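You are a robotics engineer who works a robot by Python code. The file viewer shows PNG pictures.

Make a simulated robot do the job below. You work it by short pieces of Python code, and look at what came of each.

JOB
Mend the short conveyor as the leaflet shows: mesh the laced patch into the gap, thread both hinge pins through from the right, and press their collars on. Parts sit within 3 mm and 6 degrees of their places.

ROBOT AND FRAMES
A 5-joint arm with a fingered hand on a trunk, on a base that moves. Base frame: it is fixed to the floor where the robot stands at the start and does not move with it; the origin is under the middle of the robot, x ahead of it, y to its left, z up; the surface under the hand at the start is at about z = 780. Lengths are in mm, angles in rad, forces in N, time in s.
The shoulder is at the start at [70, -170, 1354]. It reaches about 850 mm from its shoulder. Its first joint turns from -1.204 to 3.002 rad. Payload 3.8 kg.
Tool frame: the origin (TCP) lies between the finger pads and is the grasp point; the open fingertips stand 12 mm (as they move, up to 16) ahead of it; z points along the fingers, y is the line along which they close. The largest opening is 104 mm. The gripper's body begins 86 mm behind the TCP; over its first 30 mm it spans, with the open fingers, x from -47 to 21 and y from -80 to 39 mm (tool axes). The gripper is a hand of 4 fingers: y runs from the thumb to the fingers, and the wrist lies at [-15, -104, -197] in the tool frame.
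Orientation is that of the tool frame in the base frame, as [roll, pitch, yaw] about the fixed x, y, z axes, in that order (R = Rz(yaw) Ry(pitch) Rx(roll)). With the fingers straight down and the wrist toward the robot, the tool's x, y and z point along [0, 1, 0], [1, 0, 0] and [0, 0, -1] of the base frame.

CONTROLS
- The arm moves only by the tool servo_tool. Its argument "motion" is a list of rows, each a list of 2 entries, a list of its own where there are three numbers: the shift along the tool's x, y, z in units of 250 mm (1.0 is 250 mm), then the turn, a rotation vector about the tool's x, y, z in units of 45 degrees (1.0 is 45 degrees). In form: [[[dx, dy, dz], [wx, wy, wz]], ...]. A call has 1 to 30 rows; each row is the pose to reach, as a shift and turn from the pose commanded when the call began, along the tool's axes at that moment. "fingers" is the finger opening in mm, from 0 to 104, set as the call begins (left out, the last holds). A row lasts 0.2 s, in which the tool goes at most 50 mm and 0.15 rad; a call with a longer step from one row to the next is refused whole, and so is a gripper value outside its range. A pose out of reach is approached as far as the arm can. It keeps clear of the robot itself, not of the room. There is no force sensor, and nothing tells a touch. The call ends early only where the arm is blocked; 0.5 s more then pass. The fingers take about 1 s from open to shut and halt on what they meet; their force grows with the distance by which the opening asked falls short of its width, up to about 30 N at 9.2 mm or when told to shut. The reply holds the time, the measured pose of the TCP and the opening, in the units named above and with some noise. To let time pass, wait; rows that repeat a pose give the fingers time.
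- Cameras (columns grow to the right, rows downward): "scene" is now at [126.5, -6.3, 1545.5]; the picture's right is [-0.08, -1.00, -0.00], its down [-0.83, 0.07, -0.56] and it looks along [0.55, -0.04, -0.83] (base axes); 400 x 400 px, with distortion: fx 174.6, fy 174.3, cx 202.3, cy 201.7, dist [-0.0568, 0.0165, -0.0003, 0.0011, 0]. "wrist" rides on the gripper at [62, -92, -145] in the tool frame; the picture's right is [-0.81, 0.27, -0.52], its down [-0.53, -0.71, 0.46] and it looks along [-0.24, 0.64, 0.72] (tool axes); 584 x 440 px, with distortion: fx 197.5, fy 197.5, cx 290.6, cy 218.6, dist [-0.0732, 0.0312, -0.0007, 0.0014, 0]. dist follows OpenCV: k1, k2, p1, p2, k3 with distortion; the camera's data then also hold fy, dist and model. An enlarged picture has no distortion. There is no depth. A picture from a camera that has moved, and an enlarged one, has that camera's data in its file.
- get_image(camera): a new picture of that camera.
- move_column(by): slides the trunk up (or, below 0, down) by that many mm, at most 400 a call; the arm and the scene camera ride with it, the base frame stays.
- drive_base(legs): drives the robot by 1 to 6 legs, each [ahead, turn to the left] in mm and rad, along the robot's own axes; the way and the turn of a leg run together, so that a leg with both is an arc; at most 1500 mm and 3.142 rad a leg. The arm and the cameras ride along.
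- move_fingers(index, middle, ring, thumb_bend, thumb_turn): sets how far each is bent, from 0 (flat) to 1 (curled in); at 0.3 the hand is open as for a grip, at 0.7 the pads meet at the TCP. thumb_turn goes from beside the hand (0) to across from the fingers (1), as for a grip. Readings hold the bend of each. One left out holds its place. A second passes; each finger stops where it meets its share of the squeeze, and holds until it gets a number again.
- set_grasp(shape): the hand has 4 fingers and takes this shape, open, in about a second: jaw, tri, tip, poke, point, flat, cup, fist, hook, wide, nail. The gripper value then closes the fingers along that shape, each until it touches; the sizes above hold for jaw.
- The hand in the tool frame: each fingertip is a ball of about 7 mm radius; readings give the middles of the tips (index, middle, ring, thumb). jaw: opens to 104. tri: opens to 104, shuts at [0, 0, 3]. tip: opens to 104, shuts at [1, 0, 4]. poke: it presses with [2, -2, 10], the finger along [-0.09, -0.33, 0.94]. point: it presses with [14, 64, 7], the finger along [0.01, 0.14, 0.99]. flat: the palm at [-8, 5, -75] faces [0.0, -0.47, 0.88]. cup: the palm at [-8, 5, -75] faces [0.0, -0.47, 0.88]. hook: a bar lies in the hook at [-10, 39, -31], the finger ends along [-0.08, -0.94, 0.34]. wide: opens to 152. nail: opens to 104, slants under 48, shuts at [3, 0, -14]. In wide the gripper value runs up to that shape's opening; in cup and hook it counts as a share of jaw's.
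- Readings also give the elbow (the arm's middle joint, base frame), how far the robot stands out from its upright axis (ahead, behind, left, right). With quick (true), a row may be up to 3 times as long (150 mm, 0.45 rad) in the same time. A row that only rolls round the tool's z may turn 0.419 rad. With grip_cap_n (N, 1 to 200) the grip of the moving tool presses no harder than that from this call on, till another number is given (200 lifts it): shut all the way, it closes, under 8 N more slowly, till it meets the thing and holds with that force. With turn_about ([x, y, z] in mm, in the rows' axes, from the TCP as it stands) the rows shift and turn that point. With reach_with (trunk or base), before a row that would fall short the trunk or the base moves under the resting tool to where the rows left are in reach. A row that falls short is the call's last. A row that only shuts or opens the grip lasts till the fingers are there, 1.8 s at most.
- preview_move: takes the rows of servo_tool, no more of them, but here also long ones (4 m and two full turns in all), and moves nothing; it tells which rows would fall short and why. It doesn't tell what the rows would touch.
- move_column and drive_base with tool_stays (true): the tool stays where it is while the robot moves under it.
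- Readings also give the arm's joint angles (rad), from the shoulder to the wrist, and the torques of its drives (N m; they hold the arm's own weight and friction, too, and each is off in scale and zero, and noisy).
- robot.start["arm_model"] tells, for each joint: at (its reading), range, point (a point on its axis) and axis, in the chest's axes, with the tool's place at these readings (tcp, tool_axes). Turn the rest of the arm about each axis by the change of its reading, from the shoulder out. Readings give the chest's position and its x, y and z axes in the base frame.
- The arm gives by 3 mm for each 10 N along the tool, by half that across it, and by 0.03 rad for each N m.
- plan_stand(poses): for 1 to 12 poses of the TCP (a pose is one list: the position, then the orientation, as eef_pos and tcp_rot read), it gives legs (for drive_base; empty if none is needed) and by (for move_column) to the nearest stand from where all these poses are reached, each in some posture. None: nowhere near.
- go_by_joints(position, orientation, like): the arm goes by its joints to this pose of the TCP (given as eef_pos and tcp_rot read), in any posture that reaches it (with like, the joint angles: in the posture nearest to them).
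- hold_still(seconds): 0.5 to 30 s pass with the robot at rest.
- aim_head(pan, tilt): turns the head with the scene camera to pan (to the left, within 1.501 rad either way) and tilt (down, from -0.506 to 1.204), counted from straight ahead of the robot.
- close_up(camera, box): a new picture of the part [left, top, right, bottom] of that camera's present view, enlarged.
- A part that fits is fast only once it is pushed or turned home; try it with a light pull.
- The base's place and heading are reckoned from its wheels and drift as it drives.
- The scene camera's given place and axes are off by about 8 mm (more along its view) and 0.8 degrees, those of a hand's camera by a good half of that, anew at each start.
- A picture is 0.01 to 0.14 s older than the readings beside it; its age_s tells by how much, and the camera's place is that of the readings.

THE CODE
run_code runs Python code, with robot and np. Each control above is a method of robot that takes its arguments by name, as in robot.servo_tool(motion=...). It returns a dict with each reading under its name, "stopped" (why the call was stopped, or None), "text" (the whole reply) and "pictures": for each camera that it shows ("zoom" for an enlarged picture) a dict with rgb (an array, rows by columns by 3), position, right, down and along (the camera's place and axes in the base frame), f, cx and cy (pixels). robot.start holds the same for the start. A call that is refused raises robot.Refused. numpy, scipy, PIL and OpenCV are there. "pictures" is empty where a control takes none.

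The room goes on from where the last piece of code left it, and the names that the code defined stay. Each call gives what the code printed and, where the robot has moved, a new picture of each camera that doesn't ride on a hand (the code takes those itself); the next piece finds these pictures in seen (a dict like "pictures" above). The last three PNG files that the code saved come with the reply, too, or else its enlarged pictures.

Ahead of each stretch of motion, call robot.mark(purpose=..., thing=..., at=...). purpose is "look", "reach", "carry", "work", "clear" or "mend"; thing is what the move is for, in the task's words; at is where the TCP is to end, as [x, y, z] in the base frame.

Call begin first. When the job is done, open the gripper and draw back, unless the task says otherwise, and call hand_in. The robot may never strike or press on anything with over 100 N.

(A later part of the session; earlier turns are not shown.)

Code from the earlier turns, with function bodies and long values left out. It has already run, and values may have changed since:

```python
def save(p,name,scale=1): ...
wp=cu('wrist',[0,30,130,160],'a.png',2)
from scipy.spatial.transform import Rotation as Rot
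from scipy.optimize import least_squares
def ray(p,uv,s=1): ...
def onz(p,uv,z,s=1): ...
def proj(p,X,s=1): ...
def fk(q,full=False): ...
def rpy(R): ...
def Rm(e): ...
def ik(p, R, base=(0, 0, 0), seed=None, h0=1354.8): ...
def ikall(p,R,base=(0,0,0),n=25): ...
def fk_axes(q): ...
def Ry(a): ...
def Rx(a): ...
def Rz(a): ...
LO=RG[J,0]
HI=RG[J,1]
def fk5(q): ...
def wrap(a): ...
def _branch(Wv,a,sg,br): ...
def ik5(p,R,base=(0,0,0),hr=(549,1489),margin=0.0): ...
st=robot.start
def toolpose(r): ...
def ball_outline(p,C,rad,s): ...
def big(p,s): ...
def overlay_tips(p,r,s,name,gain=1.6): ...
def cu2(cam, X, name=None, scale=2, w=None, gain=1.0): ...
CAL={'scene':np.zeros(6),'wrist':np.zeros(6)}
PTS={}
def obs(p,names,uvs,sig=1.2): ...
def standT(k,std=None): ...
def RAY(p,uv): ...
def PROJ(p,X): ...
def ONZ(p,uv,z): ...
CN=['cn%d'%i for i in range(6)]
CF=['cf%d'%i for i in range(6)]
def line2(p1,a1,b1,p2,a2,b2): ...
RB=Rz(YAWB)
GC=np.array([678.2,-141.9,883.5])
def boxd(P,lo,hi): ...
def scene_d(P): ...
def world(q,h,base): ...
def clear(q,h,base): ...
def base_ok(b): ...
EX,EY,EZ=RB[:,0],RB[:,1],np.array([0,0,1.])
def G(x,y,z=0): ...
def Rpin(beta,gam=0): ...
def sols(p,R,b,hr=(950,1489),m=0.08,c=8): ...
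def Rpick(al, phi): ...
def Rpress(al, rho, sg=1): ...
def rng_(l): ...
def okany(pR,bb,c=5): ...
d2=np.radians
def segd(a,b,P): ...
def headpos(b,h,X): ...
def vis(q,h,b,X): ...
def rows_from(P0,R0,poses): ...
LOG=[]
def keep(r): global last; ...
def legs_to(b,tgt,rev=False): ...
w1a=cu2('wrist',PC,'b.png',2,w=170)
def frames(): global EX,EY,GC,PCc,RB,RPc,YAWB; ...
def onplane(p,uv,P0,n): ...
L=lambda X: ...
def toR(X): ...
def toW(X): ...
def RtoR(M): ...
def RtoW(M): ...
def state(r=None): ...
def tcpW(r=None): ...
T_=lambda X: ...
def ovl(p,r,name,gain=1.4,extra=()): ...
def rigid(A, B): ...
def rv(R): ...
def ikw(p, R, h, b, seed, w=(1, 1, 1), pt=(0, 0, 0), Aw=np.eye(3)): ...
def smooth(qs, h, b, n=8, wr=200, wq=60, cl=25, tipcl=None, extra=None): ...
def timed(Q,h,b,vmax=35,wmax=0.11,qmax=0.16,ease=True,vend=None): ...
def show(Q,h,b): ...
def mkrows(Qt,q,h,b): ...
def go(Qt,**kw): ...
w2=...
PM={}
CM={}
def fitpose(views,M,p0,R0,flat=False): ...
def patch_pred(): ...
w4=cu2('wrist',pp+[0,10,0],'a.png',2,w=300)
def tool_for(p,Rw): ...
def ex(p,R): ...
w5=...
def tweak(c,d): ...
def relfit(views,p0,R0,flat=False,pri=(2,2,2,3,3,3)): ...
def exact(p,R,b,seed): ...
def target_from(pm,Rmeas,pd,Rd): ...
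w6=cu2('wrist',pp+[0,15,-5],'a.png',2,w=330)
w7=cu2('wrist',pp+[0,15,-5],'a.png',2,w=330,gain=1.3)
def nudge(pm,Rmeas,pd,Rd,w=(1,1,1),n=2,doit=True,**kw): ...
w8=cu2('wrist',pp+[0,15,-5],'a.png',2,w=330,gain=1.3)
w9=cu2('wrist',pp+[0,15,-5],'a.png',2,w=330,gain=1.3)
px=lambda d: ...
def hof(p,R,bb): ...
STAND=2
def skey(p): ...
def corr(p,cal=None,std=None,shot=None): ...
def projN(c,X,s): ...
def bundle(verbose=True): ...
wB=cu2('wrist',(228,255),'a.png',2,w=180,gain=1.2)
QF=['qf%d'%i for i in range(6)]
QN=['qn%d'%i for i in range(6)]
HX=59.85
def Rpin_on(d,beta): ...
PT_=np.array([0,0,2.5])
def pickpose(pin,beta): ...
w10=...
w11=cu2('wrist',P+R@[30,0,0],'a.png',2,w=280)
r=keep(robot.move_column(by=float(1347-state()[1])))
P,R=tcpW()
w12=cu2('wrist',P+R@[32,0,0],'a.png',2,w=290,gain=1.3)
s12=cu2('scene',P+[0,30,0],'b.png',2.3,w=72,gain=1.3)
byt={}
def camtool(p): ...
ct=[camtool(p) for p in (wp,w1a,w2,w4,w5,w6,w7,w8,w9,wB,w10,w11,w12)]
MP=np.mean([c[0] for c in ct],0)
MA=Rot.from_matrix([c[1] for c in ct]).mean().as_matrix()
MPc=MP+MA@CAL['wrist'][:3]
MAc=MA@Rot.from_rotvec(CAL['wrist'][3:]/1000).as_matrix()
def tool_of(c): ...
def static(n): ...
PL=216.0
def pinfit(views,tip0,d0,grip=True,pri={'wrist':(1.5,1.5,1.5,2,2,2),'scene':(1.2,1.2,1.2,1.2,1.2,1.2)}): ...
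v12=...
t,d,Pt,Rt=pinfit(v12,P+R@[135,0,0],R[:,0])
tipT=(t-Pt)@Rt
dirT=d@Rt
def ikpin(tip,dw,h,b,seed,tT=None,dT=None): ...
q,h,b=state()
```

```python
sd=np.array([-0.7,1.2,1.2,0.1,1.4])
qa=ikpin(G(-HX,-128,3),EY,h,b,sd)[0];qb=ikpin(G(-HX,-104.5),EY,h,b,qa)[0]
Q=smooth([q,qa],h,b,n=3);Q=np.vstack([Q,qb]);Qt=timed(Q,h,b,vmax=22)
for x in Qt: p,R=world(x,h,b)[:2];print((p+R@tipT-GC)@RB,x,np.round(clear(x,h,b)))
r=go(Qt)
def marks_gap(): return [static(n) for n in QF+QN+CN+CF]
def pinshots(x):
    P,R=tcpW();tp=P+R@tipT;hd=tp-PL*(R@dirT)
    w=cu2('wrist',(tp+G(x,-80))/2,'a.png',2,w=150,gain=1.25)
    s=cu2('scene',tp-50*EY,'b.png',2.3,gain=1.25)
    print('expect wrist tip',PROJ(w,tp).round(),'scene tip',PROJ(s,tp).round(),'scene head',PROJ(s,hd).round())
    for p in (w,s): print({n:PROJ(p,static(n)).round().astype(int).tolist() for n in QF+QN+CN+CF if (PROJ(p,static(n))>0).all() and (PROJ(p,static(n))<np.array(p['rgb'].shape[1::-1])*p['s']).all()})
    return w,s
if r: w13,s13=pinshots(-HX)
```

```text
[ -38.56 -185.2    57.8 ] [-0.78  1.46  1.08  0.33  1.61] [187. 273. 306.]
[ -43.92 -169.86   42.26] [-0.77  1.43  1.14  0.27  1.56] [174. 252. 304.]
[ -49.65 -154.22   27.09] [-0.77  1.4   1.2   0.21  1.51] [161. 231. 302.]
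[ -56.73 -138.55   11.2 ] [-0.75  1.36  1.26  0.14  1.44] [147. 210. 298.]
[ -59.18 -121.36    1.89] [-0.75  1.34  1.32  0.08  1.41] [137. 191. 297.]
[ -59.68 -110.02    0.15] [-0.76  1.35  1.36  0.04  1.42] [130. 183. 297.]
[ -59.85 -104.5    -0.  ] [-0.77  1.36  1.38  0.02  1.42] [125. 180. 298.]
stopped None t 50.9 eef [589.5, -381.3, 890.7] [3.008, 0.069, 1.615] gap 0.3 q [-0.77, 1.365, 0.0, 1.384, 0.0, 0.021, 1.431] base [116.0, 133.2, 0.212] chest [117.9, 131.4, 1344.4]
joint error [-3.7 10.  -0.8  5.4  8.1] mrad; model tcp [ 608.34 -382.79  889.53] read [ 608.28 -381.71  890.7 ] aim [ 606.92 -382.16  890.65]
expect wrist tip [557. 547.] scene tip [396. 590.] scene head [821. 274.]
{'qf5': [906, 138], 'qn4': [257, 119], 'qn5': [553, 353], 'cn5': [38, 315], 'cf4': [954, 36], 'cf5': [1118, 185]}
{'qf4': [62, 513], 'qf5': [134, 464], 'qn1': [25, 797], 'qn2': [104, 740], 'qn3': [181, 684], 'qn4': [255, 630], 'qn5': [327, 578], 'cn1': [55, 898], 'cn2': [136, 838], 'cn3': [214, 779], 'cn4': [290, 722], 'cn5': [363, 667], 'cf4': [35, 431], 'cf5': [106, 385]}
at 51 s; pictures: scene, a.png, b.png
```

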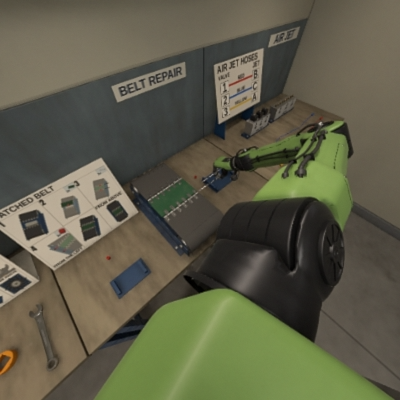

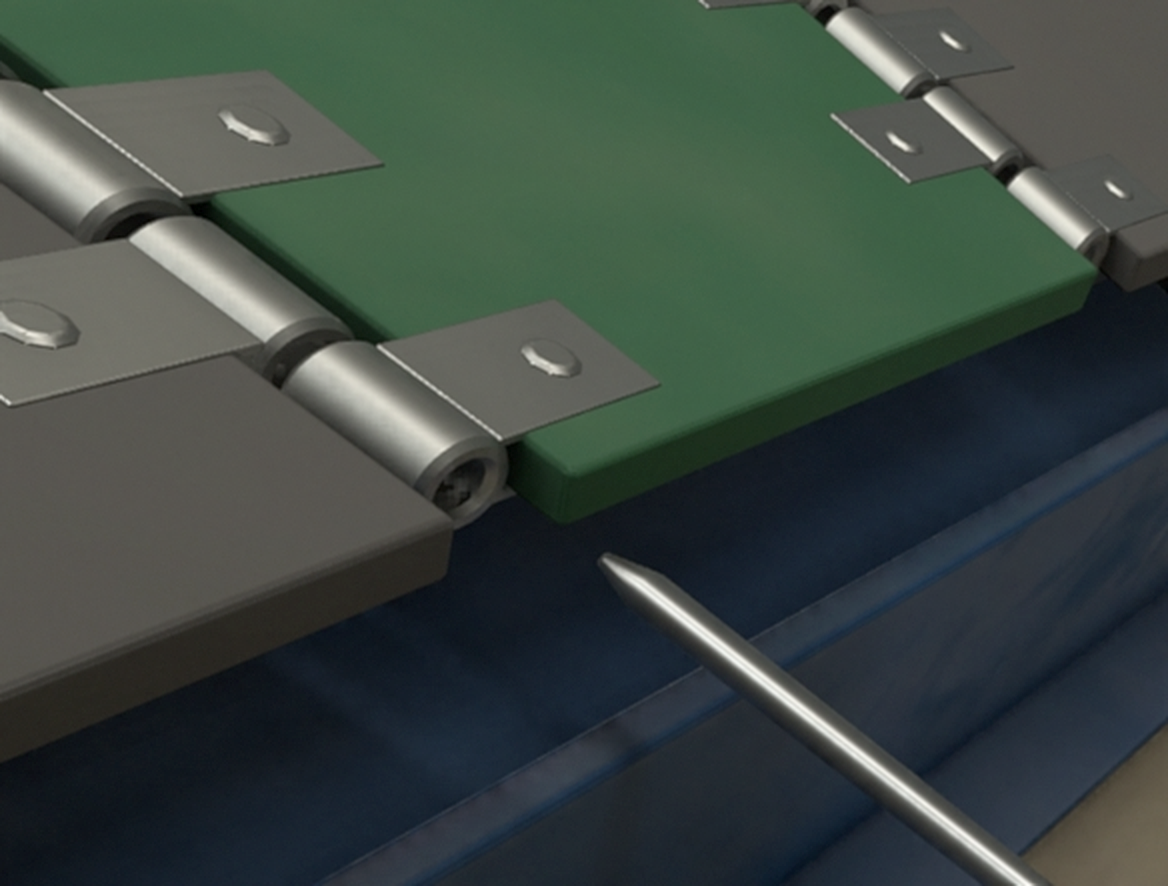

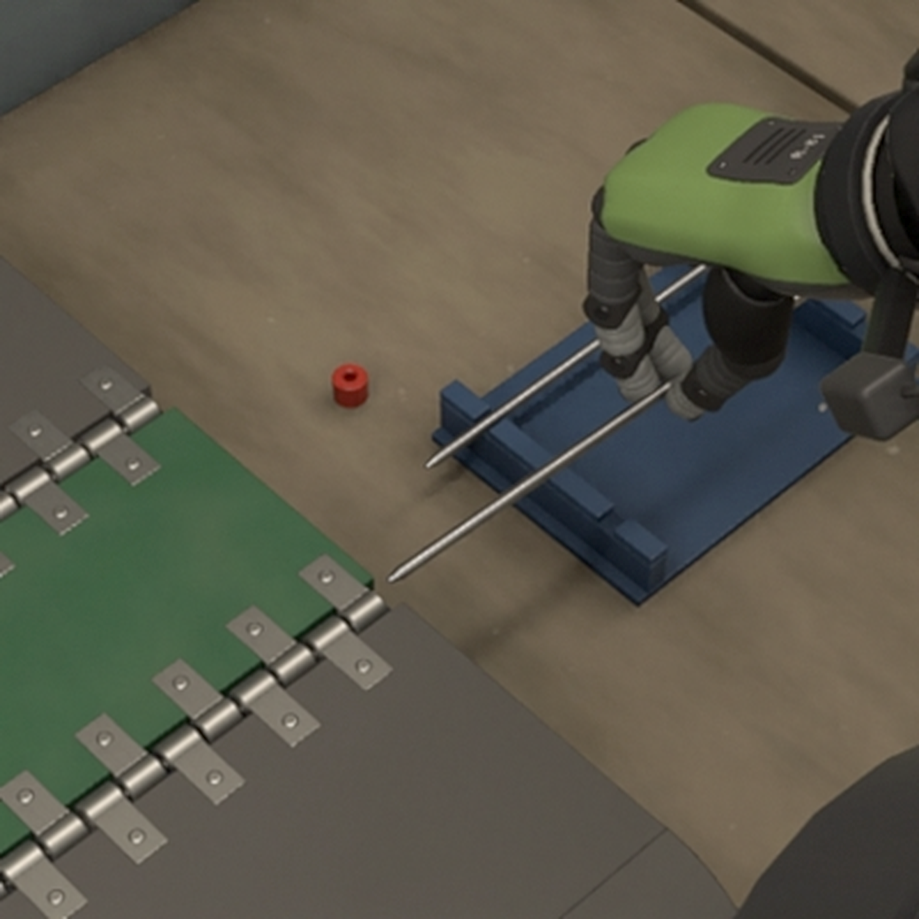

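```python
print(last['bend'],last['fingertips'])
P,R=tcpW()
w13b=cu2('wrist',P+R@[-40,0,3],'a.png',2,w=150,gain=1.3)
v13=[(w13,dict(tip=(603,558),qf5=(902,141),qn4=(253,124),qn5=(550,356),cn5=(35,322),cf4=(954,41),cf5=(1118,188),line=[(1010,868),(800,709)])),
(s13,dict(tip=(390,579),qf4=(62,513),qf5=(133,465),qn1=(27,797),qn2=(105,739),qn3=(181,684),qn4=(255,629),qn5=(326,577),cn1=(57,897),cn2=(138,837),cn3=(215,778),cn4=(291,721),cn5=(364,666),cf4=(35,433),cf5=(106,386),line=[(660,394),(520,491)]))]
t,d,Pt,Rt=pinfit(v13,P+R@tipT,R@dirT)
print(PROJ(w13b,t-PL*d))
```

```text
[0.7, 0.71, 1.0, 0.69, 1.0] [[9.1, 6.1, 3.3], [-6.1, 4.7, 3.8], [-24.3, -3.7, -65.5], [2.5, -10.1, 3.3]]
rms 0.75 tip in gap frame [ -54.17 -105.71   -1.21] yaw,pitch deg [-2.2  -1.48] sd [0.42 0.25 0.45] [0.49 0.65] | in tool: tip [135.96  12.69  -3.81] dir [99.4 10.7 -2.7] | shifts [ 0.3 -0.1  0.3  1.6 -0.3  0.  -0.5  0.9  0.6 -0.1 -0.4 -0.7]
[809.36 752.67]
at 51 s; pictures: a.png
```

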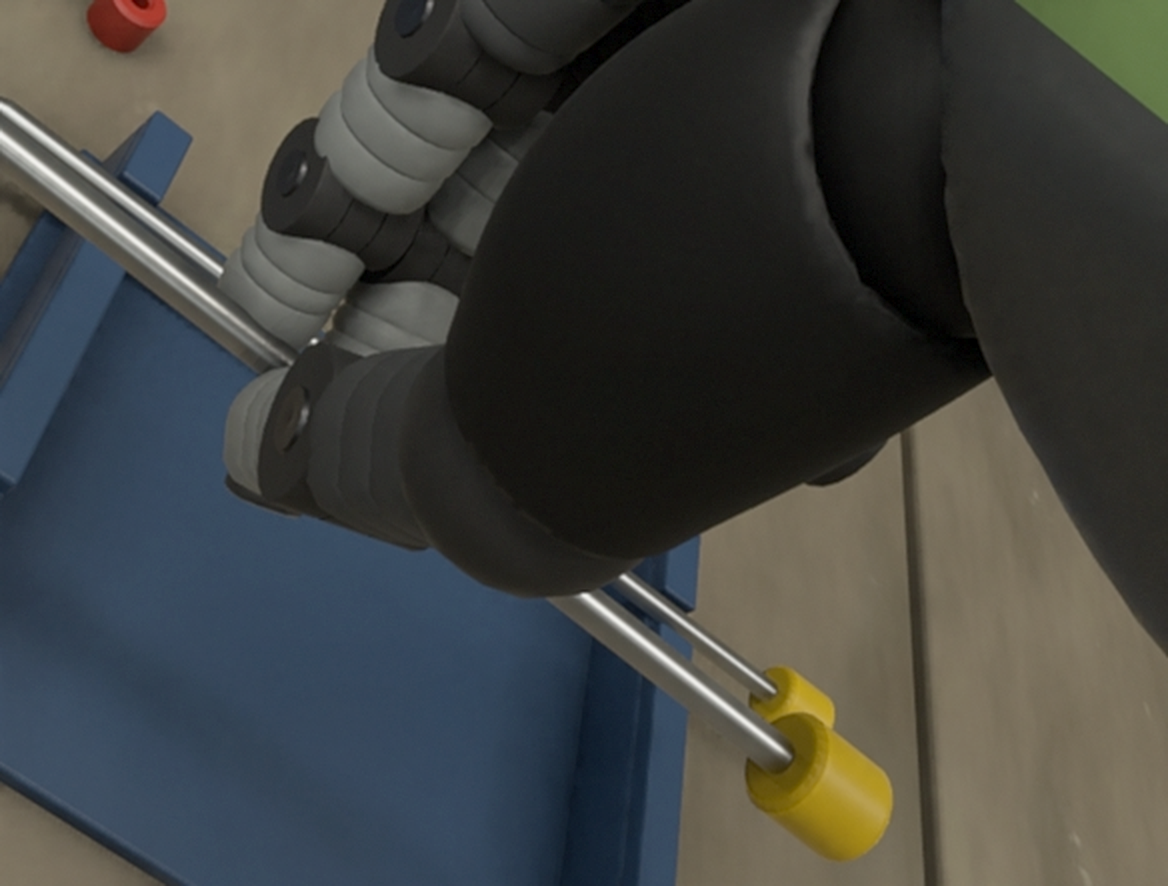

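```python
def merge(pa,pb,uv):  # pixel of picture pb expressed in picture pa (same camera pose)
    o,dd=ray(pb,uv,pb['s']);return tuple(proj(pa,o+100*dd,pa['s']))
v13[0][1]['head']=merge(w13,w13b,(780,757));v13[0][1]['line']=[(1010,868),(800,709),merge(w13,w13b,(20,146)),merge(w13,w13b,(600,622))]
t,d,Pt,Rt=pinfit(v13,P+R@tipT,R@dirT)
def bore(p,uv,y): return (onplane(p,uv,G(0,y),EY)-GC)@RB
print('bore centre',bore(w13,(463,482),-94.2))
def pinplan(t,d,targets,dw=None):
    # measured pin line t,d -> joint targets that put the tip at each target with direction dw
    q,h,b=state();P,R=world(q,h,b)[:2];tT=(t-P)@R;dT=d@R;out=[];sd=q
    for X in targets:
        sd,e,be=ikpin(X,EY if dw is None else dw,h,b,sd,tT,dT);out.append(sd);print('   ',((X-GC)@RB).round(1),'e %.2f beta %.1f'%(e,be),sd)
    return np.array(out)
Qp=pinplan(t,d,[G(-HX,y) for y in (-101,-80,-50,-20,10)])
```

```text
rms 1.27 tip in gap frame [ -53.92 -105.75   -0.79] yaw,pitch deg [-1.97 -0.11] sd [0.42 0.25 0.45] [0.21 0.27] | in tool: tip [135.9   12.98  -4.17] dir [99.3 10.7 -5.2] | shifts [ 0.3 -0.1  0.4  0.9 -0.2  0.3 -0.5  0.9  0.7  0.2 -0.5 -1.1]
bore centre [-59.25 -94.2   -0.22]
    [ -59.8 -101.     0. ] e 0.00 beta 7.5 [-0.78  1.38  1.39  0.05  1.42]
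    [-59.8 -80.    0. ] e 0.00 beta 6.6 [-0.8   1.4   1.47 -0.03  1.45]
    [-59.8 -50.    0. ] e 0.00 beta 6.6 [-0.8   1.4   1.57 -0.14  1.44]
    [-59.9 -20.    0. ] e 0.00 beta 8.1 [-0.77  1.35  1.67 -0.24  1.39]
    [-59.9  10.    0. ] e 0.00 beta 10.2 [-0.72  1.27  1.75 -0.33  1.3 ]
at 51 s; pictures: none, as the robot has not moved
```

```python
q,h,b=state();qa,qb=pinplan(t,d,[G(-59.5,-103.5),G(-59.5,-99.5)])
tipT=(t-Pt)@Rt;dirT=d@Rt
r=go(np.array([(q+qa)/2,qa,qb]));print(last['fingertips'])
w14,s14=pinshots(-HX)
```

```text
[ -59.5 -103.5    0. ] e 0.00 beta 7.8 [-0.77  1.37  1.38  0.06  1.41]
    [-59.5 -99.5   0. ] e 0.00 beta 7.6 [-0.78  1.37  1.39  0.04  1.42]
stopped None t 52.0 eef [588.5, -376.4, 889.8] [3.012, 0.066, 1.65] gap 0.3 q [-0.775, 1.368, 0.0, 1.388, 0.0, 0.042, 1.414] base [116.0, 133.2, 0.212] chest [117.8, 131.5, 1344.6]
joint error [ 4.4 -6.9 -3.7  1.5 -5.3] mrad; model tcp [ 607.11 -377.33  889.4 ] read [ 607.33 -376.8   889.8 ] aim [ 607.63 -376.55  890.04]
[[9.1, 6.1, 3.3], [-6.1, 4.7, 3.8], [-24.3, -3.7, -65.5], [2.5, -10.1, 3.3]]
expect wrist tip [534. 536.] scene tip [394. 588.] scene head [822. 271.]
{'qf5': [919, 162], 'qn4': [311, 147], 'qn5': [582, 370], 'cn5': [107, 335], 'cf4': [966, 62], 'cf5': [1120, 205]}
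{'qf4': [68, 500], 'qf5': [141, 451], 'qn1': [32, 784], 'qn2': [111, 727], 'qn3': [188, 671], 'qn4': [262, 617], 'qn5': [334, 565], 'cn1': [62, 885], 'cn2': [143, 825], 'cn3': [221, 766], 'cn4': [297, 709], 'cn5': [370, 654], 'cf4': [41, 418], 'cf5': [112, 372]}
at 52 s; pictures: scene, a.png, b.png
```

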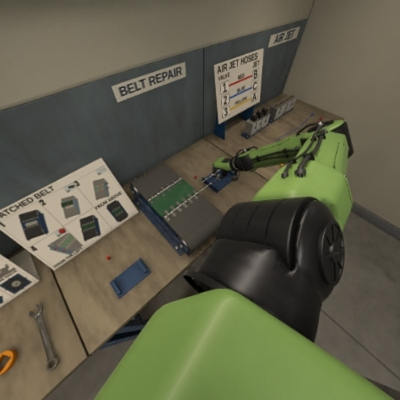

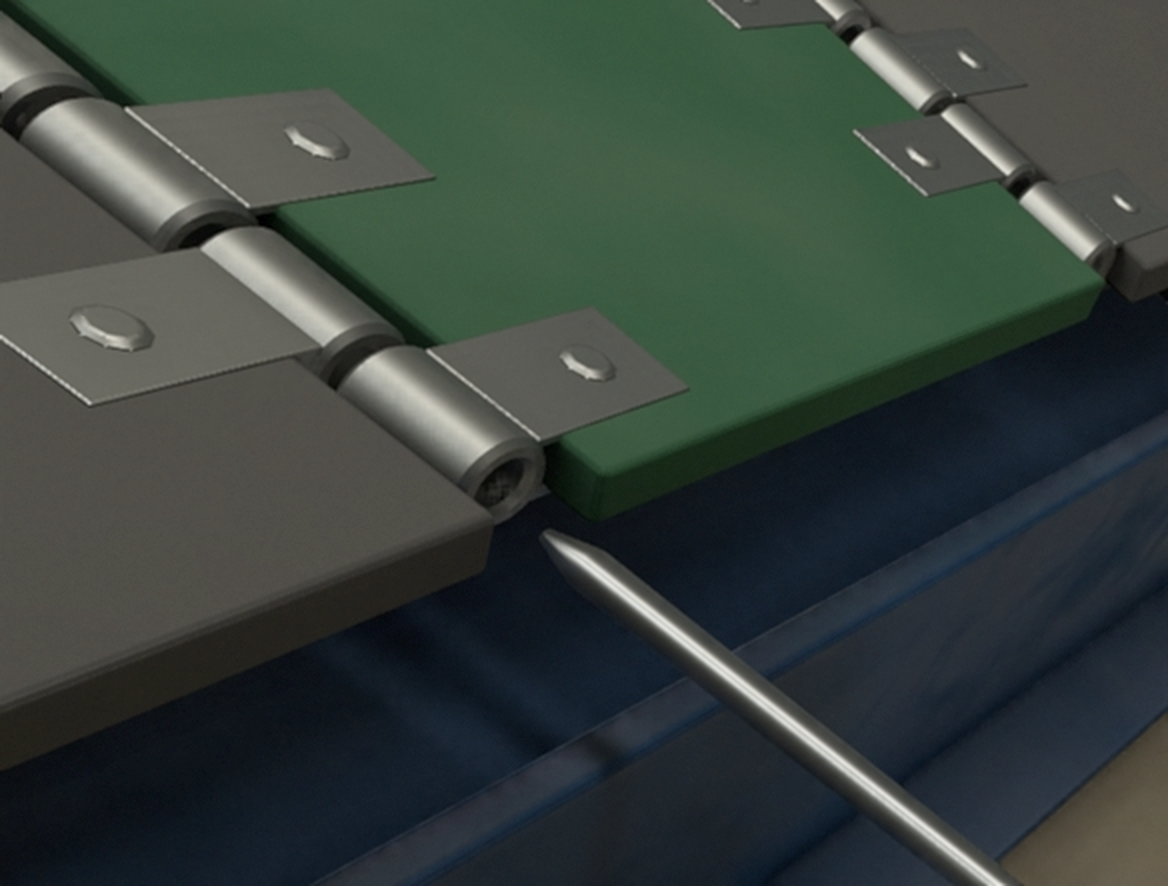

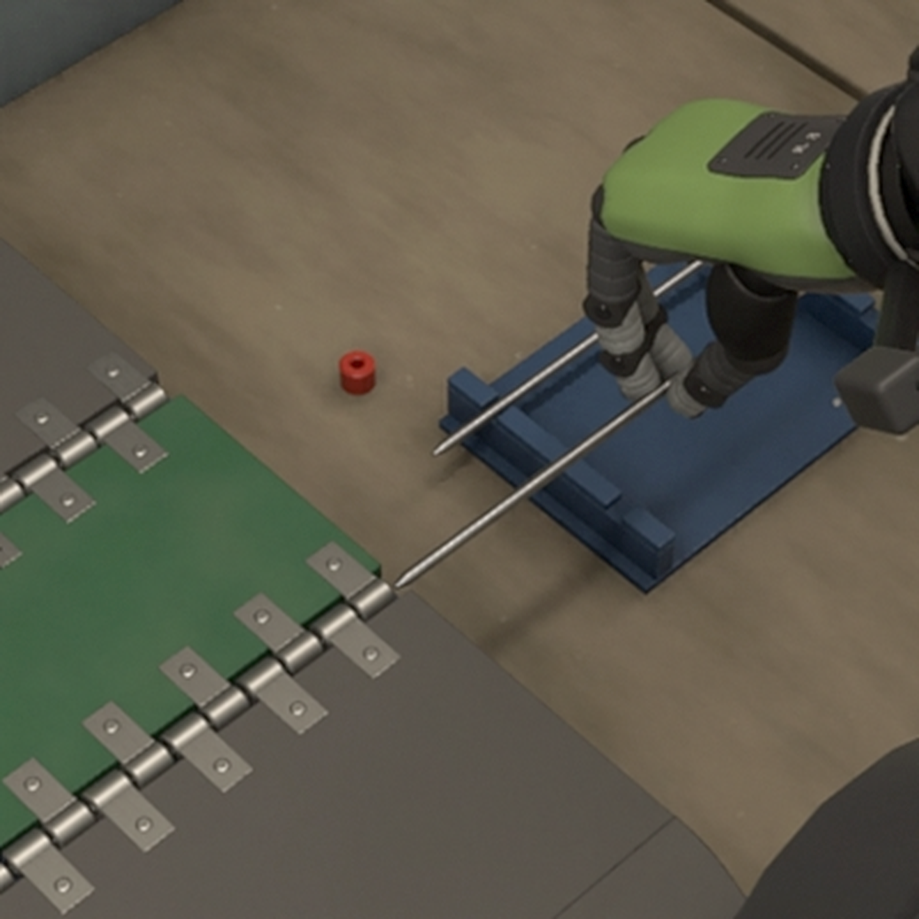

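```python
P,R=tcpW()
v14=[(w14,dict(tip=(545,536),qf5=(922,155),qn4=(316,139),qn5=(586,361),cn5=(111,327),cf4=(969,58),cf5=(1125,201),line=[(985,877),(760,703)])),
(s14,dict(tip=(398,586),qf4=(68,501),qf5=(141,453),qn1=(33,784),qn2=(112,727),qn3=(188,671),qn4=(262,617),qn5=(334,564),cn1=(64,885),cn2=(144,825),cn3=(223,766),cn4=(298,709),cn5=(371,654),cf4=(41,420),cf5=(113,373),line=[(660,393),(520,496)]))]
t,d,Pt,Rt=pinfit(v14,P+R@tipT,R@dirT)
print('bore centre',bore(w14,(503,478),-94.2),[bore(w14,(545,536),y) for y in(-99,-100,-101,-102)])
```

```text
rms 0.57 tip in gap frame [ -60.09 -100.41   -0.87] yaw,pitch deg [-0.18 -0.72] sd [0.4  0.25 0.45] [0.48 0.63] | in tool: tip [135.46  12.36  -4.19] dir [99.4 10.6 -3.9] | shifts [-0.4 -0.2 -0.9  1.1  0.4  0.2 -0.2  0.7  0.4 -0.1 -0.5 -0.7]
bore centre [-58.6  -94.2    1.65] [array([-57.6 , -99.  ,  -2.36]), array([ -59.11, -100.  ,   -0.71]), array([ -60.62, -101.  ,    0.93]), array([ -62.13, -102.  ,    2.58])]
at 52 s; pictures: none, as the robot has not moved
```

```python
tipT=(t-Pt)@Rt;dirT=d@Rt
Qp=pinplan(t,d,[G(-59.5,y,0.1) for y in (-98,-95,-91,-86,-79,-71,-63,-56,-52)])
robot.mark(purpose='work',thing='first hinge pin',at=list(map(float,toR(G(-HX,-122)))))
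r=go(Qp);print(last['fingertips'],last['joint torques'],LOG[-2]['joint torques'])
P,R=tcpW()
w15=cu2('wrist',G(-HX,-110),'a.png',2,w=260,gain=1.25)
s15=cu2('scene',G(-HX,-130),'b.png',2.3,gain=1.25)
```

```text
[-59.5 -98.    0.1] e 0.00 beta 8.5 [-0.76  1.35  1.38  0.06  1.4 ]
    [-59.5 -95.    0.1] e 0.00 beta 8.3 [-0.76  1.35  1.39  0.05  1.41]
    [-59.5 -91.    0.1] e 0.00 beta 8.1 [-0.77  1.36  1.41  0.03  1.41]
    [-59.5 -86.    0.1] e 0.00 beta 7.9 [-0.77  1.36  1.43  0.01  1.42]
    [-59.5 -79.    0.1] e 0.00 beta 7.6 [-0.78  1.37  1.45 -0.01  1.42]
    [-59.5 -71.    0.1] e 0.00 beta 7.4 [-0.78  1.37  1.48 -0.04  1.43]
    [-59.5 -63.    0.1] e 0.00 beta 7.4 [-0.78  1.37  1.51 -0.07  1.43]
    [-59.5 -56.    0.1] e 0.00 beta 7.4 [-0.78  1.37  1.54 -0.09  1.43]
    [-59.5 -52.    0.1] e 0.00 beta 7.5 [-0.78  1.37  1.55 -0.11  1.42]
stopped None t 54.3 eef [590.0, -325.2, 888.4] [3.015, 0.051, 1.654] gap 0.3 q [-0.778, 1.365, 0.0, 1.557, 0.0, -0.115, 1.417] base [116.0, 133.2, 0.212] chest [117.6, 132.8, 1345.7]
joint error [ 2.5 -5.6  6.9 -7.  -7. ] mrad; model tcp [ 609.01 -325.44  889.04] read [ 609.35 -325.62  888.4 ] aim [ 609.64 -328.99  888.64]
[[8.4, 2.1, 3.1], [-7.6, -0.4, 1.4], [-24.3, -3.7, -65.5], [0.9, -4.0, 0.4]] [3.04, 11.34, 1.22, 0.09, -0.02, 0.16, -0.01] [2.63, 11.83, 1.33, -0.17, 0.01, 0.05, -0.03]
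at 54 s; pictures: scene, a.png, b.png
```

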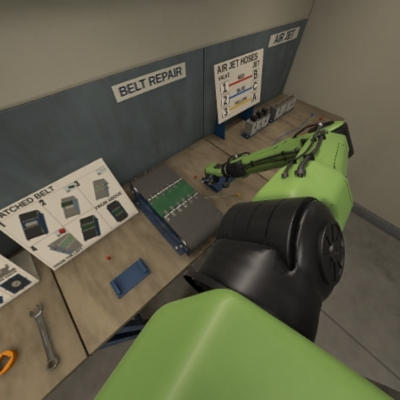

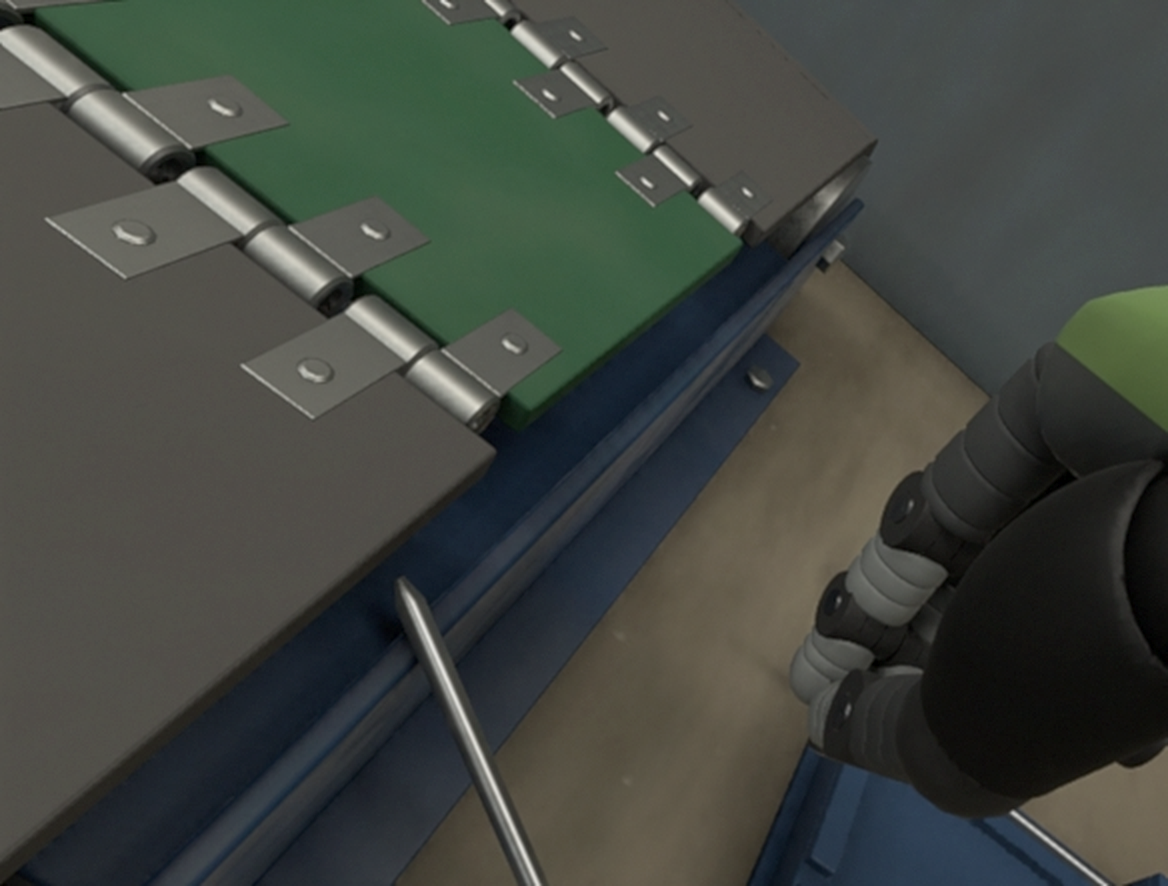

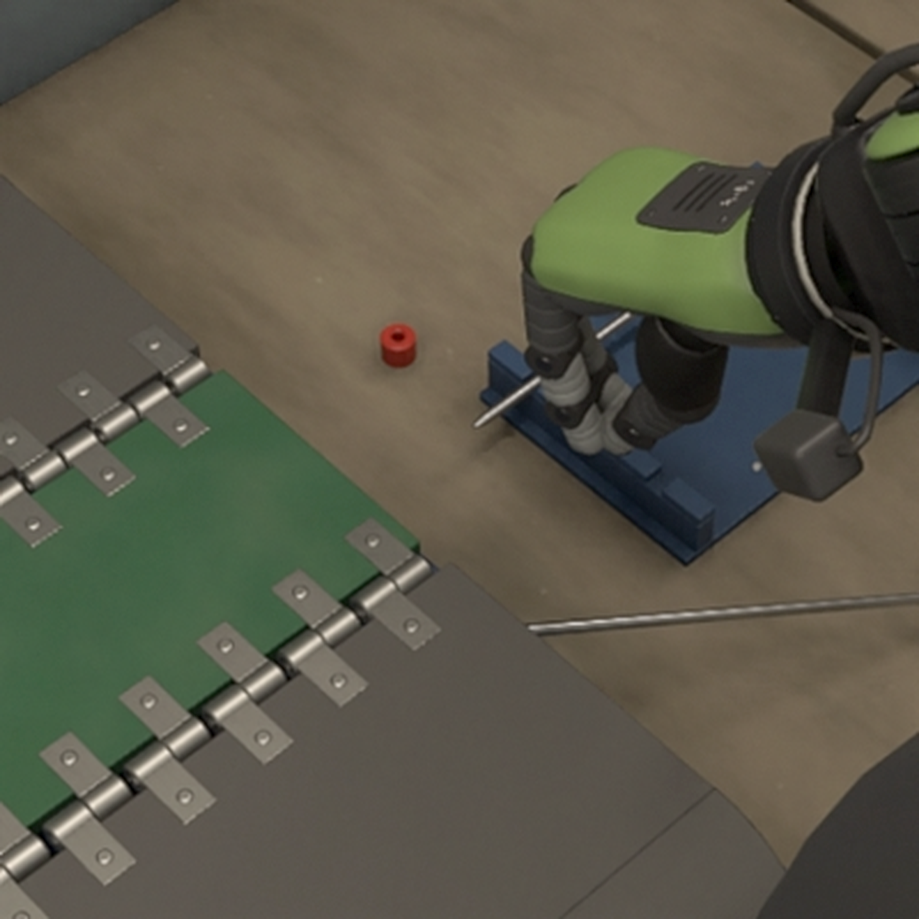

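```python
w15f=robot.get_image(camera='wrist')['pictures']['wrist'];w15f.update(cam='wrist',s=2,stand=STAND);save(w15f,'a.png',2)
s15b=cu2('scene',G(-130,-200,-70),'b.png',2.3,w=90,gain=1.25)
w15c=cu2('wrist',G(-HX,-88),'c.png',2,w=97,gain=1.4)
```

```text
at 54 s; pictures: a.png, b.png, c.png
```

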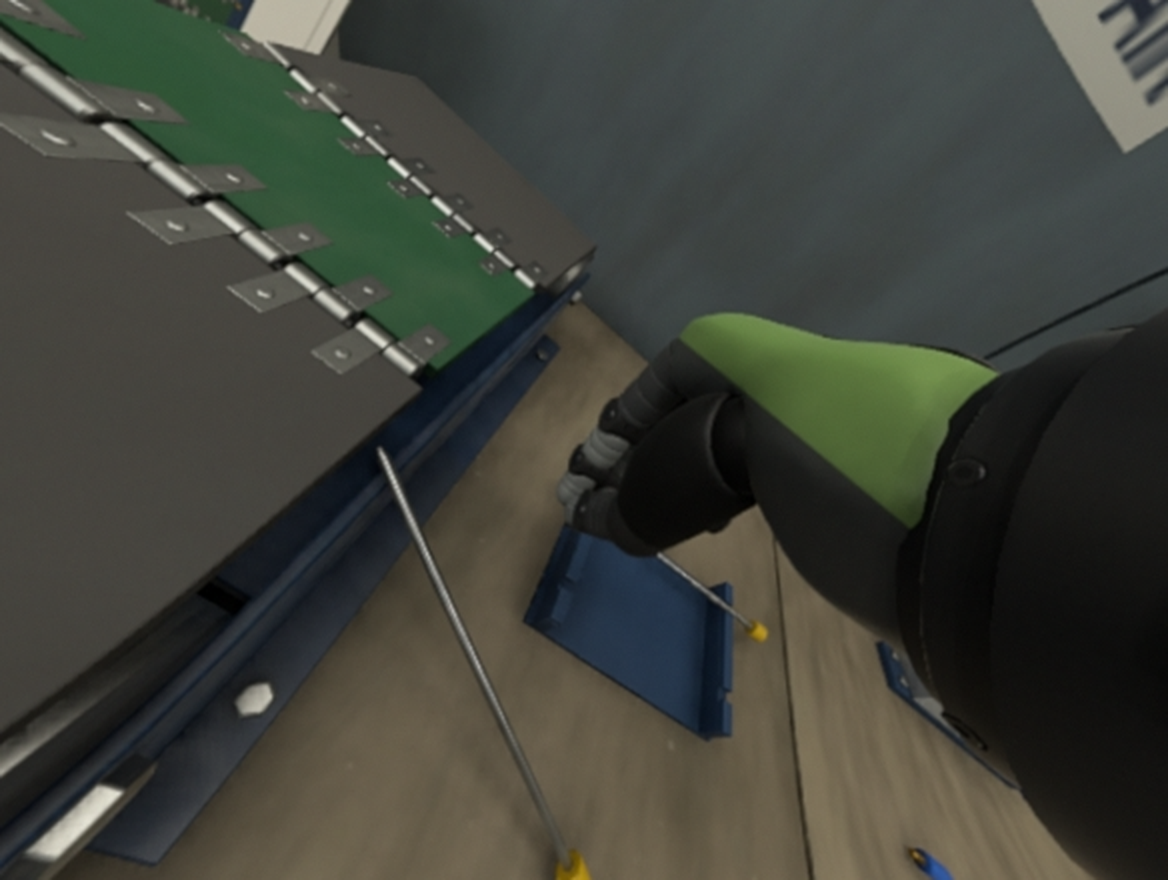

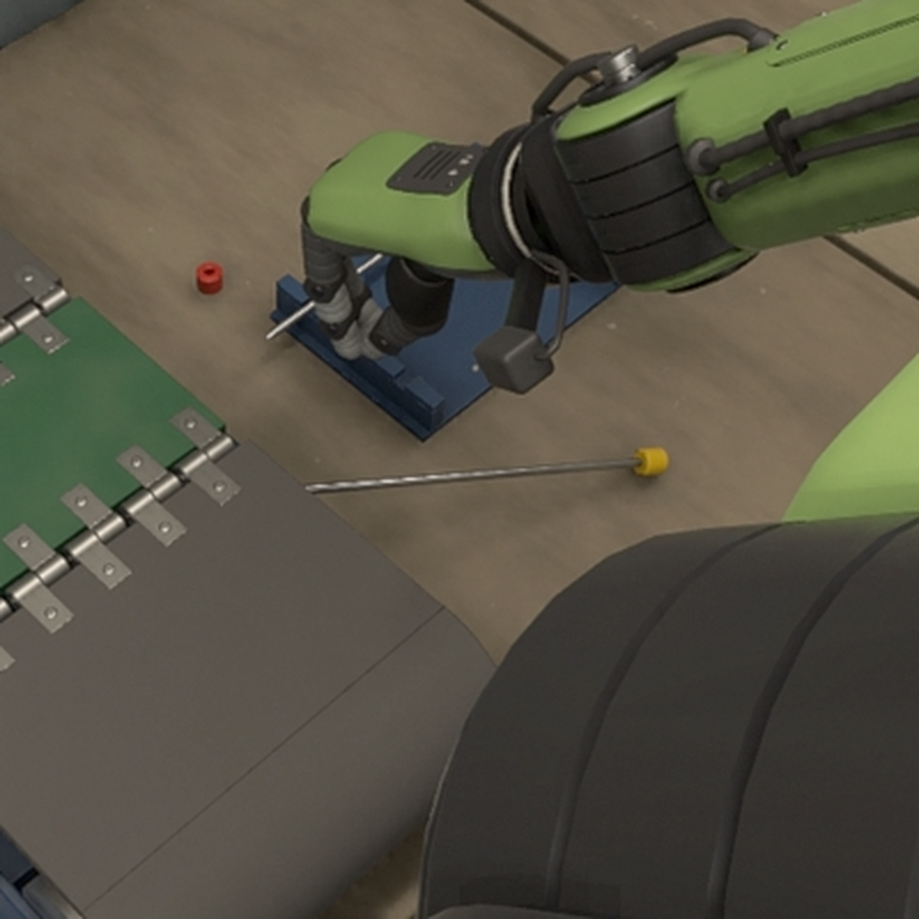

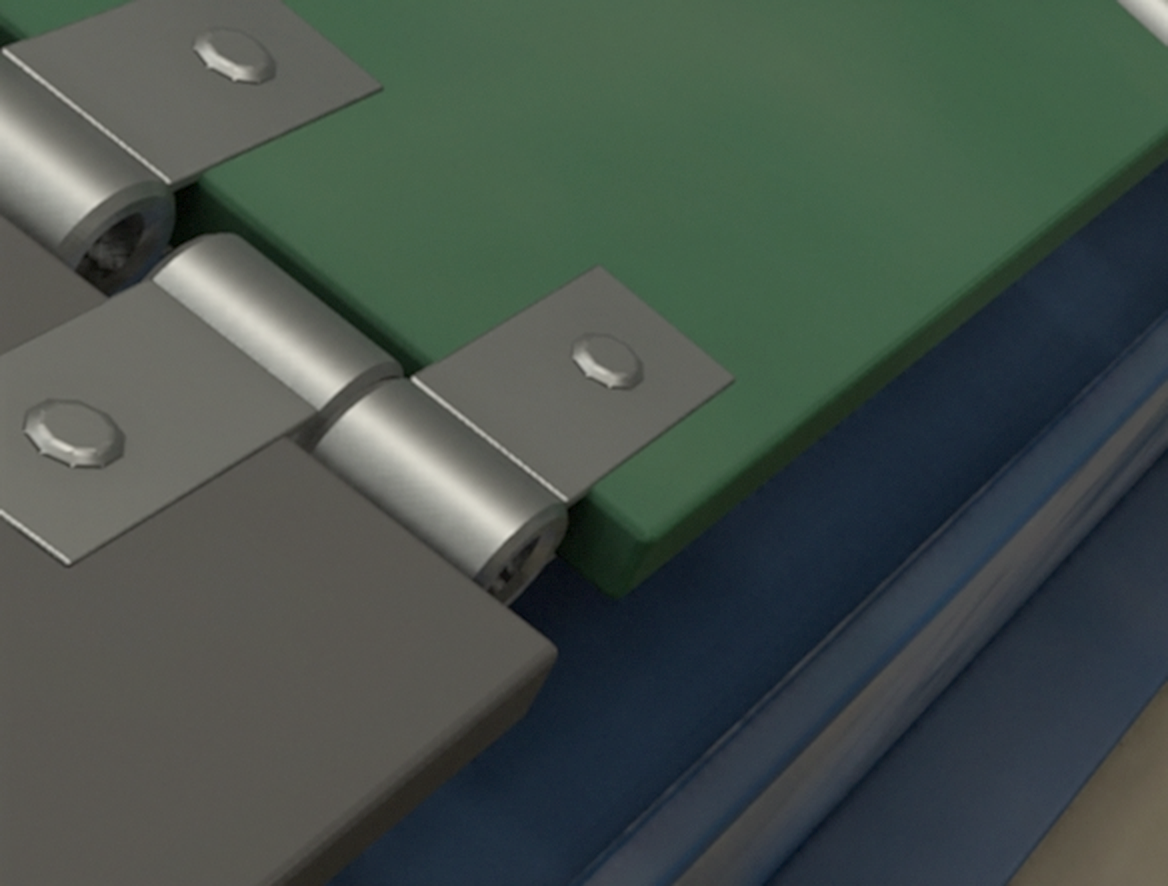

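```python
w15d=cu2('wrist',(275,390),'a.png',2,w=130,gain=1.3)
s15c=cu2('scene',G(-135,-200,-70),'b.png',2.3,w=60,gain=1.3)
vw=(w15,dict(pn3=(225,108),pn4=(375,231),pn5=(514,343),cn4=(134,234),cn5=(315,371),pf4=(549,95),pf5=(647,182),cf3=(575,36),cf4=(664,116),cf5=(748,192)))
vs=(s15,dict(pf3=(34,525),pf4=(109,476),pf5=(182,427),pn1=(70,758),pn2=(149,701),pn3=(225,646),pn4=(300,592),pn5=(372,541),cn1=(105,857),cn2=(185,796),cn3=(263,738),cn4=(339,681),cn5=(412,626),cf3=(11,440),cf4=(83,392),cf5=(155,346)))
p_,R_=relfit([vw,vs],GC,RB)
```

```text
rms 0.45 patch in gap frame [ 0.21  1.48 -0.15] deg [-0.02  0.17 -0.35] sd [0.21 0.12 0.29] [0.23 0.16 0.11] cam shifts [-0.  -0.3  0.3  2.   2.  -1.8 -1.6  1.2  1.  -0.1 -1.4 -0.6]
at 54 s; pictures: a.png, b.png
```

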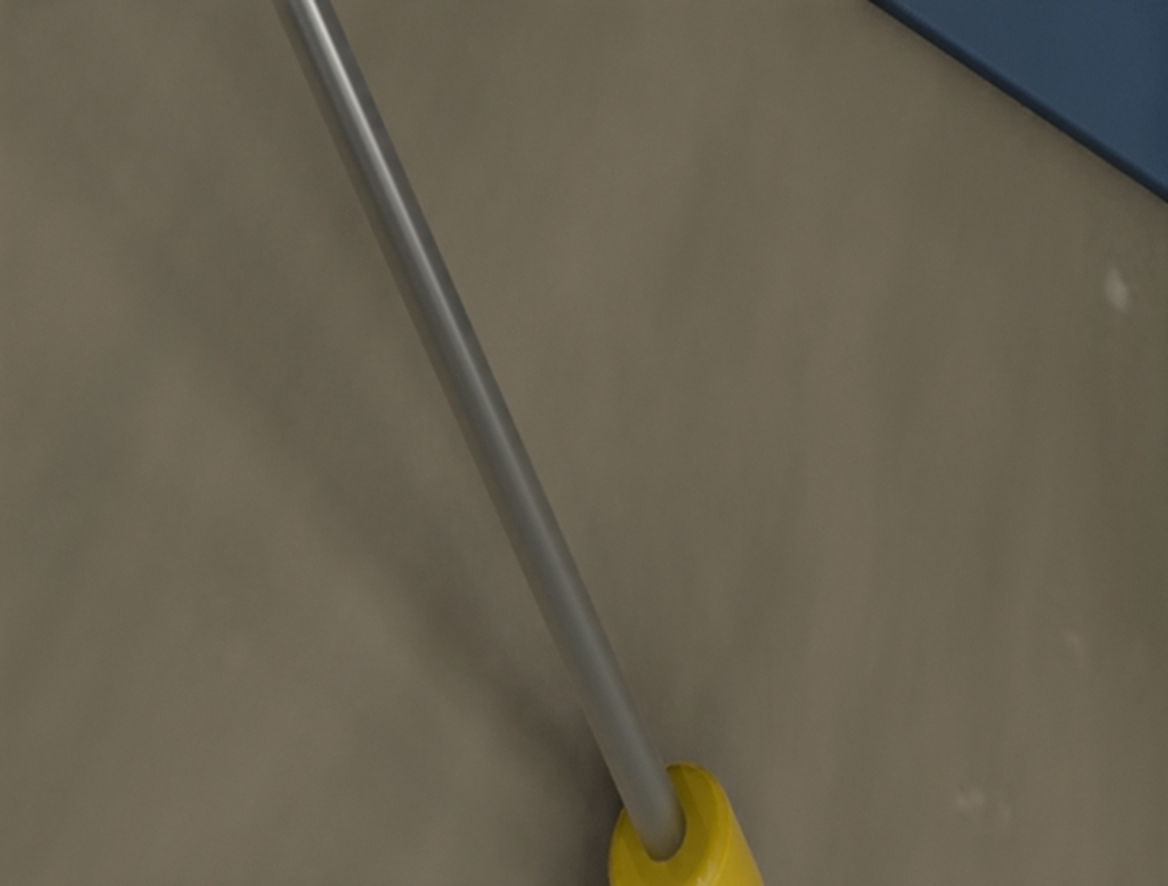

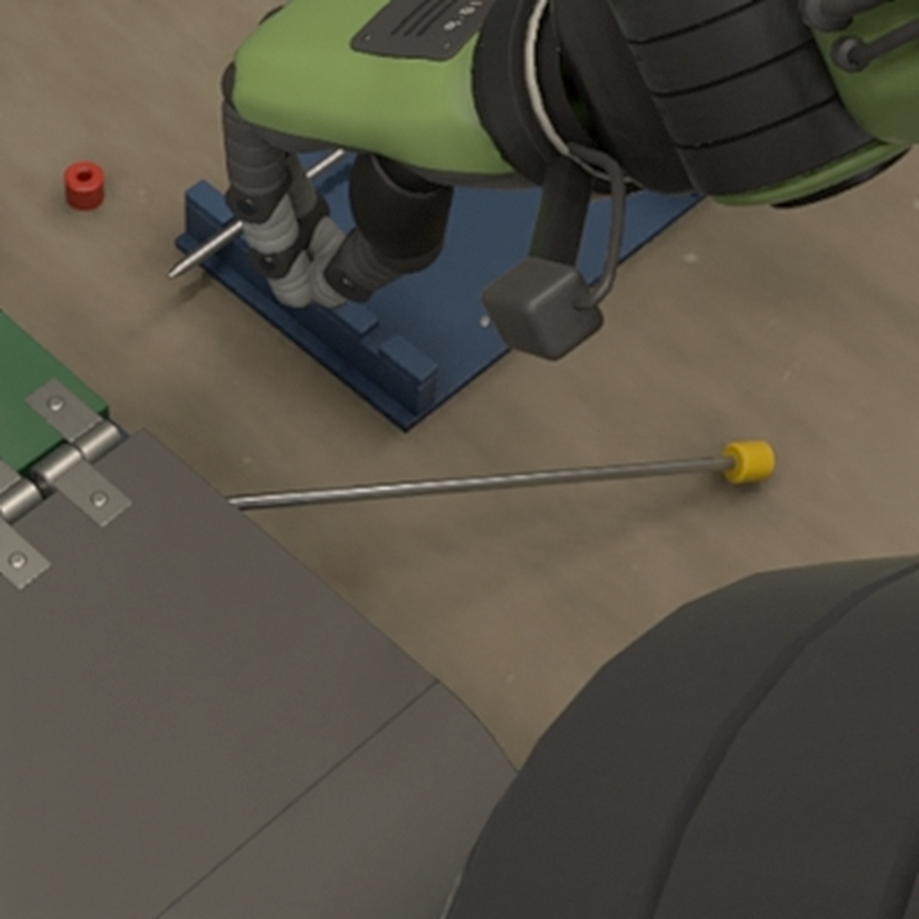

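```python
patchpose=(p_.copy(),R_.copy())
def static(n):
    if n in CM: return GC+RB@CM[n]
    if n[0]=='q': return patchpose[0]+patchpose[1]@PM['p'+n[1:]]
    return PTS[n]
ren=lambda d:{k.replace('p','q'):v for k,v in d.items()}
dw_=ren(vw[1]);dw_.update(tip=(401,580),head=merge(w15,w15d,(660,836)),line=[(535,880),merge(w15,w15d,(302,0)),merge(w15,w15d,(476,400))])
ds_=dict(head=(731,463),line=[(240,502),(500,481)],qn5=(56,404),cn5=(99,499),cn4=(17,560),colB=(84,175),tipF=(170,276))
t,d,Pt,Rt=pinfit([(w15,dw_),(s15c,ds_)],np.array([585,-245,860.]),np.array([.5,.8,.33])/np.linalg.norm([.5,.8,.33]),grip=False)
print(t,t-PL*d,d,'grip',t-135*d)
pinD=(t.copy(),d.copy())
def R_on(d,beta):
    x=d/np.linalg.norm(d);z=np.array([0,0,-1.]);z=z-x*(z@x);z/=np.linalg.norm(z);R=np.array([x,np.cross(z,x),z]).T;return Rot.from_rotvec(-beta*x).as_matrix()@R
q,h,b=state()
for be in range(-30,41,10):
    R_=R_on(d,d2(be));print(be,[(qq,round(hh),np.round(clear(qq,hh,b))) for qq,hh in ik5(t-130*d-R_@PT_,R_,b,(950,1489))])
```

```text
rms 0.47 tip in gap frame [ -82.6  -100.71  -21.27] yaw,pitch deg [-20.61  19.96] sd [1.3  0.38 1.87] [0.28 0.62] | in tool: tip [ 88.02 -17.67  16.14] dir [ 80.6  49.2 -33.1] | shifts [ 0.  -0.2  0.2  0.6  1.1 -1.4 -0.3  0.5  0.3 -0.1 -0.1 -0.2]
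[ 587.14 -241.07  866.71] [ 503.68 -425.54  791.47] [0.39 0.85 0.35] grip [ 534.97 -356.36  819.68]
-30 []
-20 [(array([-1.12,  1.61,  1.29,  0.38,  2.31]), 1283, array([ 50., 173., 312.]))]
-10 [(array([-0.99,  1.42,  1.37,  0.19,  2.13]), 1303, array([ 56., 154., 302.]))]
0 [(array([-0.8 ,  1.17,  1.35,  0.08,  1.86]), 1336, array([ 61., 132., 277.]))]
10 [(array([-0.49,  0.82,  1.04,  0.2 ,  1.46]), 1413, array([ 64., 110., 212.]))]
20 [(array([-0.01,  0.59,  0.18,  0.74,  1.12]), 1478, array([ 47.,  91., 165.]))]
30 []
40 []
at 54 s; pictures: none, as the robot has not moved
```

```python
XT=np.array([1.,0,0])
def grip_q(pin,s,back,h,b,seed):
    t,d=pin;qg,e,be=ikpin(t-s*d,d,h,b,seed,PT_,XT);R=world(qg,h,b)[1]
    if back: qg,e,be=ikpin(t-s*d-back*R[:,2],d,h,b,qg,PT_,XT)
    return qg,e,be
q,h,b=state();sd=np.array([-0.75,1.1,1.3,0.1,1.8])
for back in (0,10,22,40): print(back,grip_q(pinD,130,back,h,b,sd))
qa=grip_q(pinD,130,42,h,b,sd)[0];qb=grip_q(pinD,130,22,h,b,sd)[0]
Q=np.vstack([smooth([q,qa],h,b,n=4),qb]);Qt=timed(Q,h,b,vmax=25);show(Qt,h,b)
```

```text
0 (array([-0.76,  1.11,  1.33,  0.08,  1.8 ]), np.float64(1.3679303292580927e-07), np.float64(9.917101435861682))
10 (array([-0.8 ,  1.17,  1.34,  0.09,  1.86]), np.float64(4.990737929083188e-07), np.float64(8.033584392883657))
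22 (array([-0.86,  1.25,  1.35,  0.13,  1.95]), np.float64(1.2936815872615714e-06), np.float64(5.241597539581893))
40 (array([-0.96,  1.38,  1.33,  0.21,  2.08]), np.float64(3.0349807312921063e-06), np.float64(-0.38863186299156))
[ 603.9 -328.4  886.5] z [ 0.11 -0.01 -0.99] y [0.99 0.04 0.11] q [-0.79  1.37  1.54 -0.09  1.47] clear [ 76. 154. 299.]
[ 593.6 -334.3  881.6] z [ 0.08  0.04 -1.  ] y [ 1.   -0.02  0.08] q [-0.83  1.38  1.51 -0.05  1.58] clear [ 83. 158. 300.]
[ 583.  -340.1  877.2] z [ 0.06  0.1  -0.99] y [ 1.   -0.09  0.05] q [-0.86  1.39  1.48 -0.01  1.68] clear [ 91. 162. 300.]
[ 572.  -345.9  873.2] z [ 0.03  0.17 -0.99] y [ 0.99 -0.15  0.01] q [-0.89  1.4   1.45  0.04  1.77] clear [ 97. 167. 301.]
[ 560.6 -351.5  869.6] z [ 0.02  0.23 -0.97] y [ 0.98 -0.21 -0.03] q [-0.91  1.4   1.41  0.09  1.87] clear [103. 172. 301.]
[ 549.  -357.1  866.7] z [ 0.    0.29 -0.96] y [ 0.96 -0.27 -0.08] q [-0.94  1.4   1.38  0.14  1.96] clear [105. 178. 301.]
[ 535.4 -363.6  864.3] z [-0.01  0.36 -0.93] y [ 0.93 -0.33 -0.13] q [-0.97  1.4   1.34  0.2   2.06] clear [ 99. 186. 300.]
[ 528.9 -365.7  860.2] z [ 0.01  0.38 -0.93] y [ 0.92 -0.36 -0.14] q [-0.96  1.37  1.33  0.21  2.08] clear [ 93. 184. 298.]
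[ 530.5 -363.   850.2] z [ 0.07  0.36 -0.93] y [ 0.92 -0.39 -0.08] q [-0.9   1.29  1.34  0.16  2.  ] clear [ 85. 168. 291.]
[ 532.9 -359.6  844.4] z [ 0.1   0.34 -0.94] y [ 0.92 -0.4  -0.05] q [-0.86  1.25  1.35  0.13  1.95] clear [ 80. 157. 286.]
at 54 s; pictures: none, as the robot has not moved
```

```python
robot.mark(purpose='mend',thing='first hinge pin',at=list(map(float,toR(pinD[0]-130*pinD[1]))))
r=go(Qt,fingers=34,grip_cap_n=10);print(last['fingertips'])
P,R=tcpW();line=[pinD[0]-s*pinD[1] for s in np.linspace(0,216,9)]
w16=cu2('wrist',P+R@[30,0,15],'a.png',2,w=280);ovl(w16,last,'a.png',1.3,line)
s16=cu2('scene',P+[0,10,-10],'b.png',2.3);ovl(s16,last,'b.png',1.3,line)
```

```text
stopped None t 56.7 eef [514.3, -360.7, 844.5] [-3.089, -0.356, 1.156] gap 31.4 q [-0.867, 1.251, 0.0, 1.347, 0.0, 0.127, 1.95] base [116.0, 133.2, 0.212] chest [117.5, 132.8, 1345.7]
joint error [-3.3  4.2 -1.3  1.7  4.4] mrad; model tcp [ 532.5  -360.54  844.86] read [ 533.29 -360.35  844.5 ] aim [ 532.85 -359.62  844.38]
[[8.5, 23.4, 4.2], [-8.8, 23.9, 4.1], [-24.4, -6.9, -55.4], [0.2, -25.6, 2.6]]
at 57 s; pictures: scene, a.png, b.png
```

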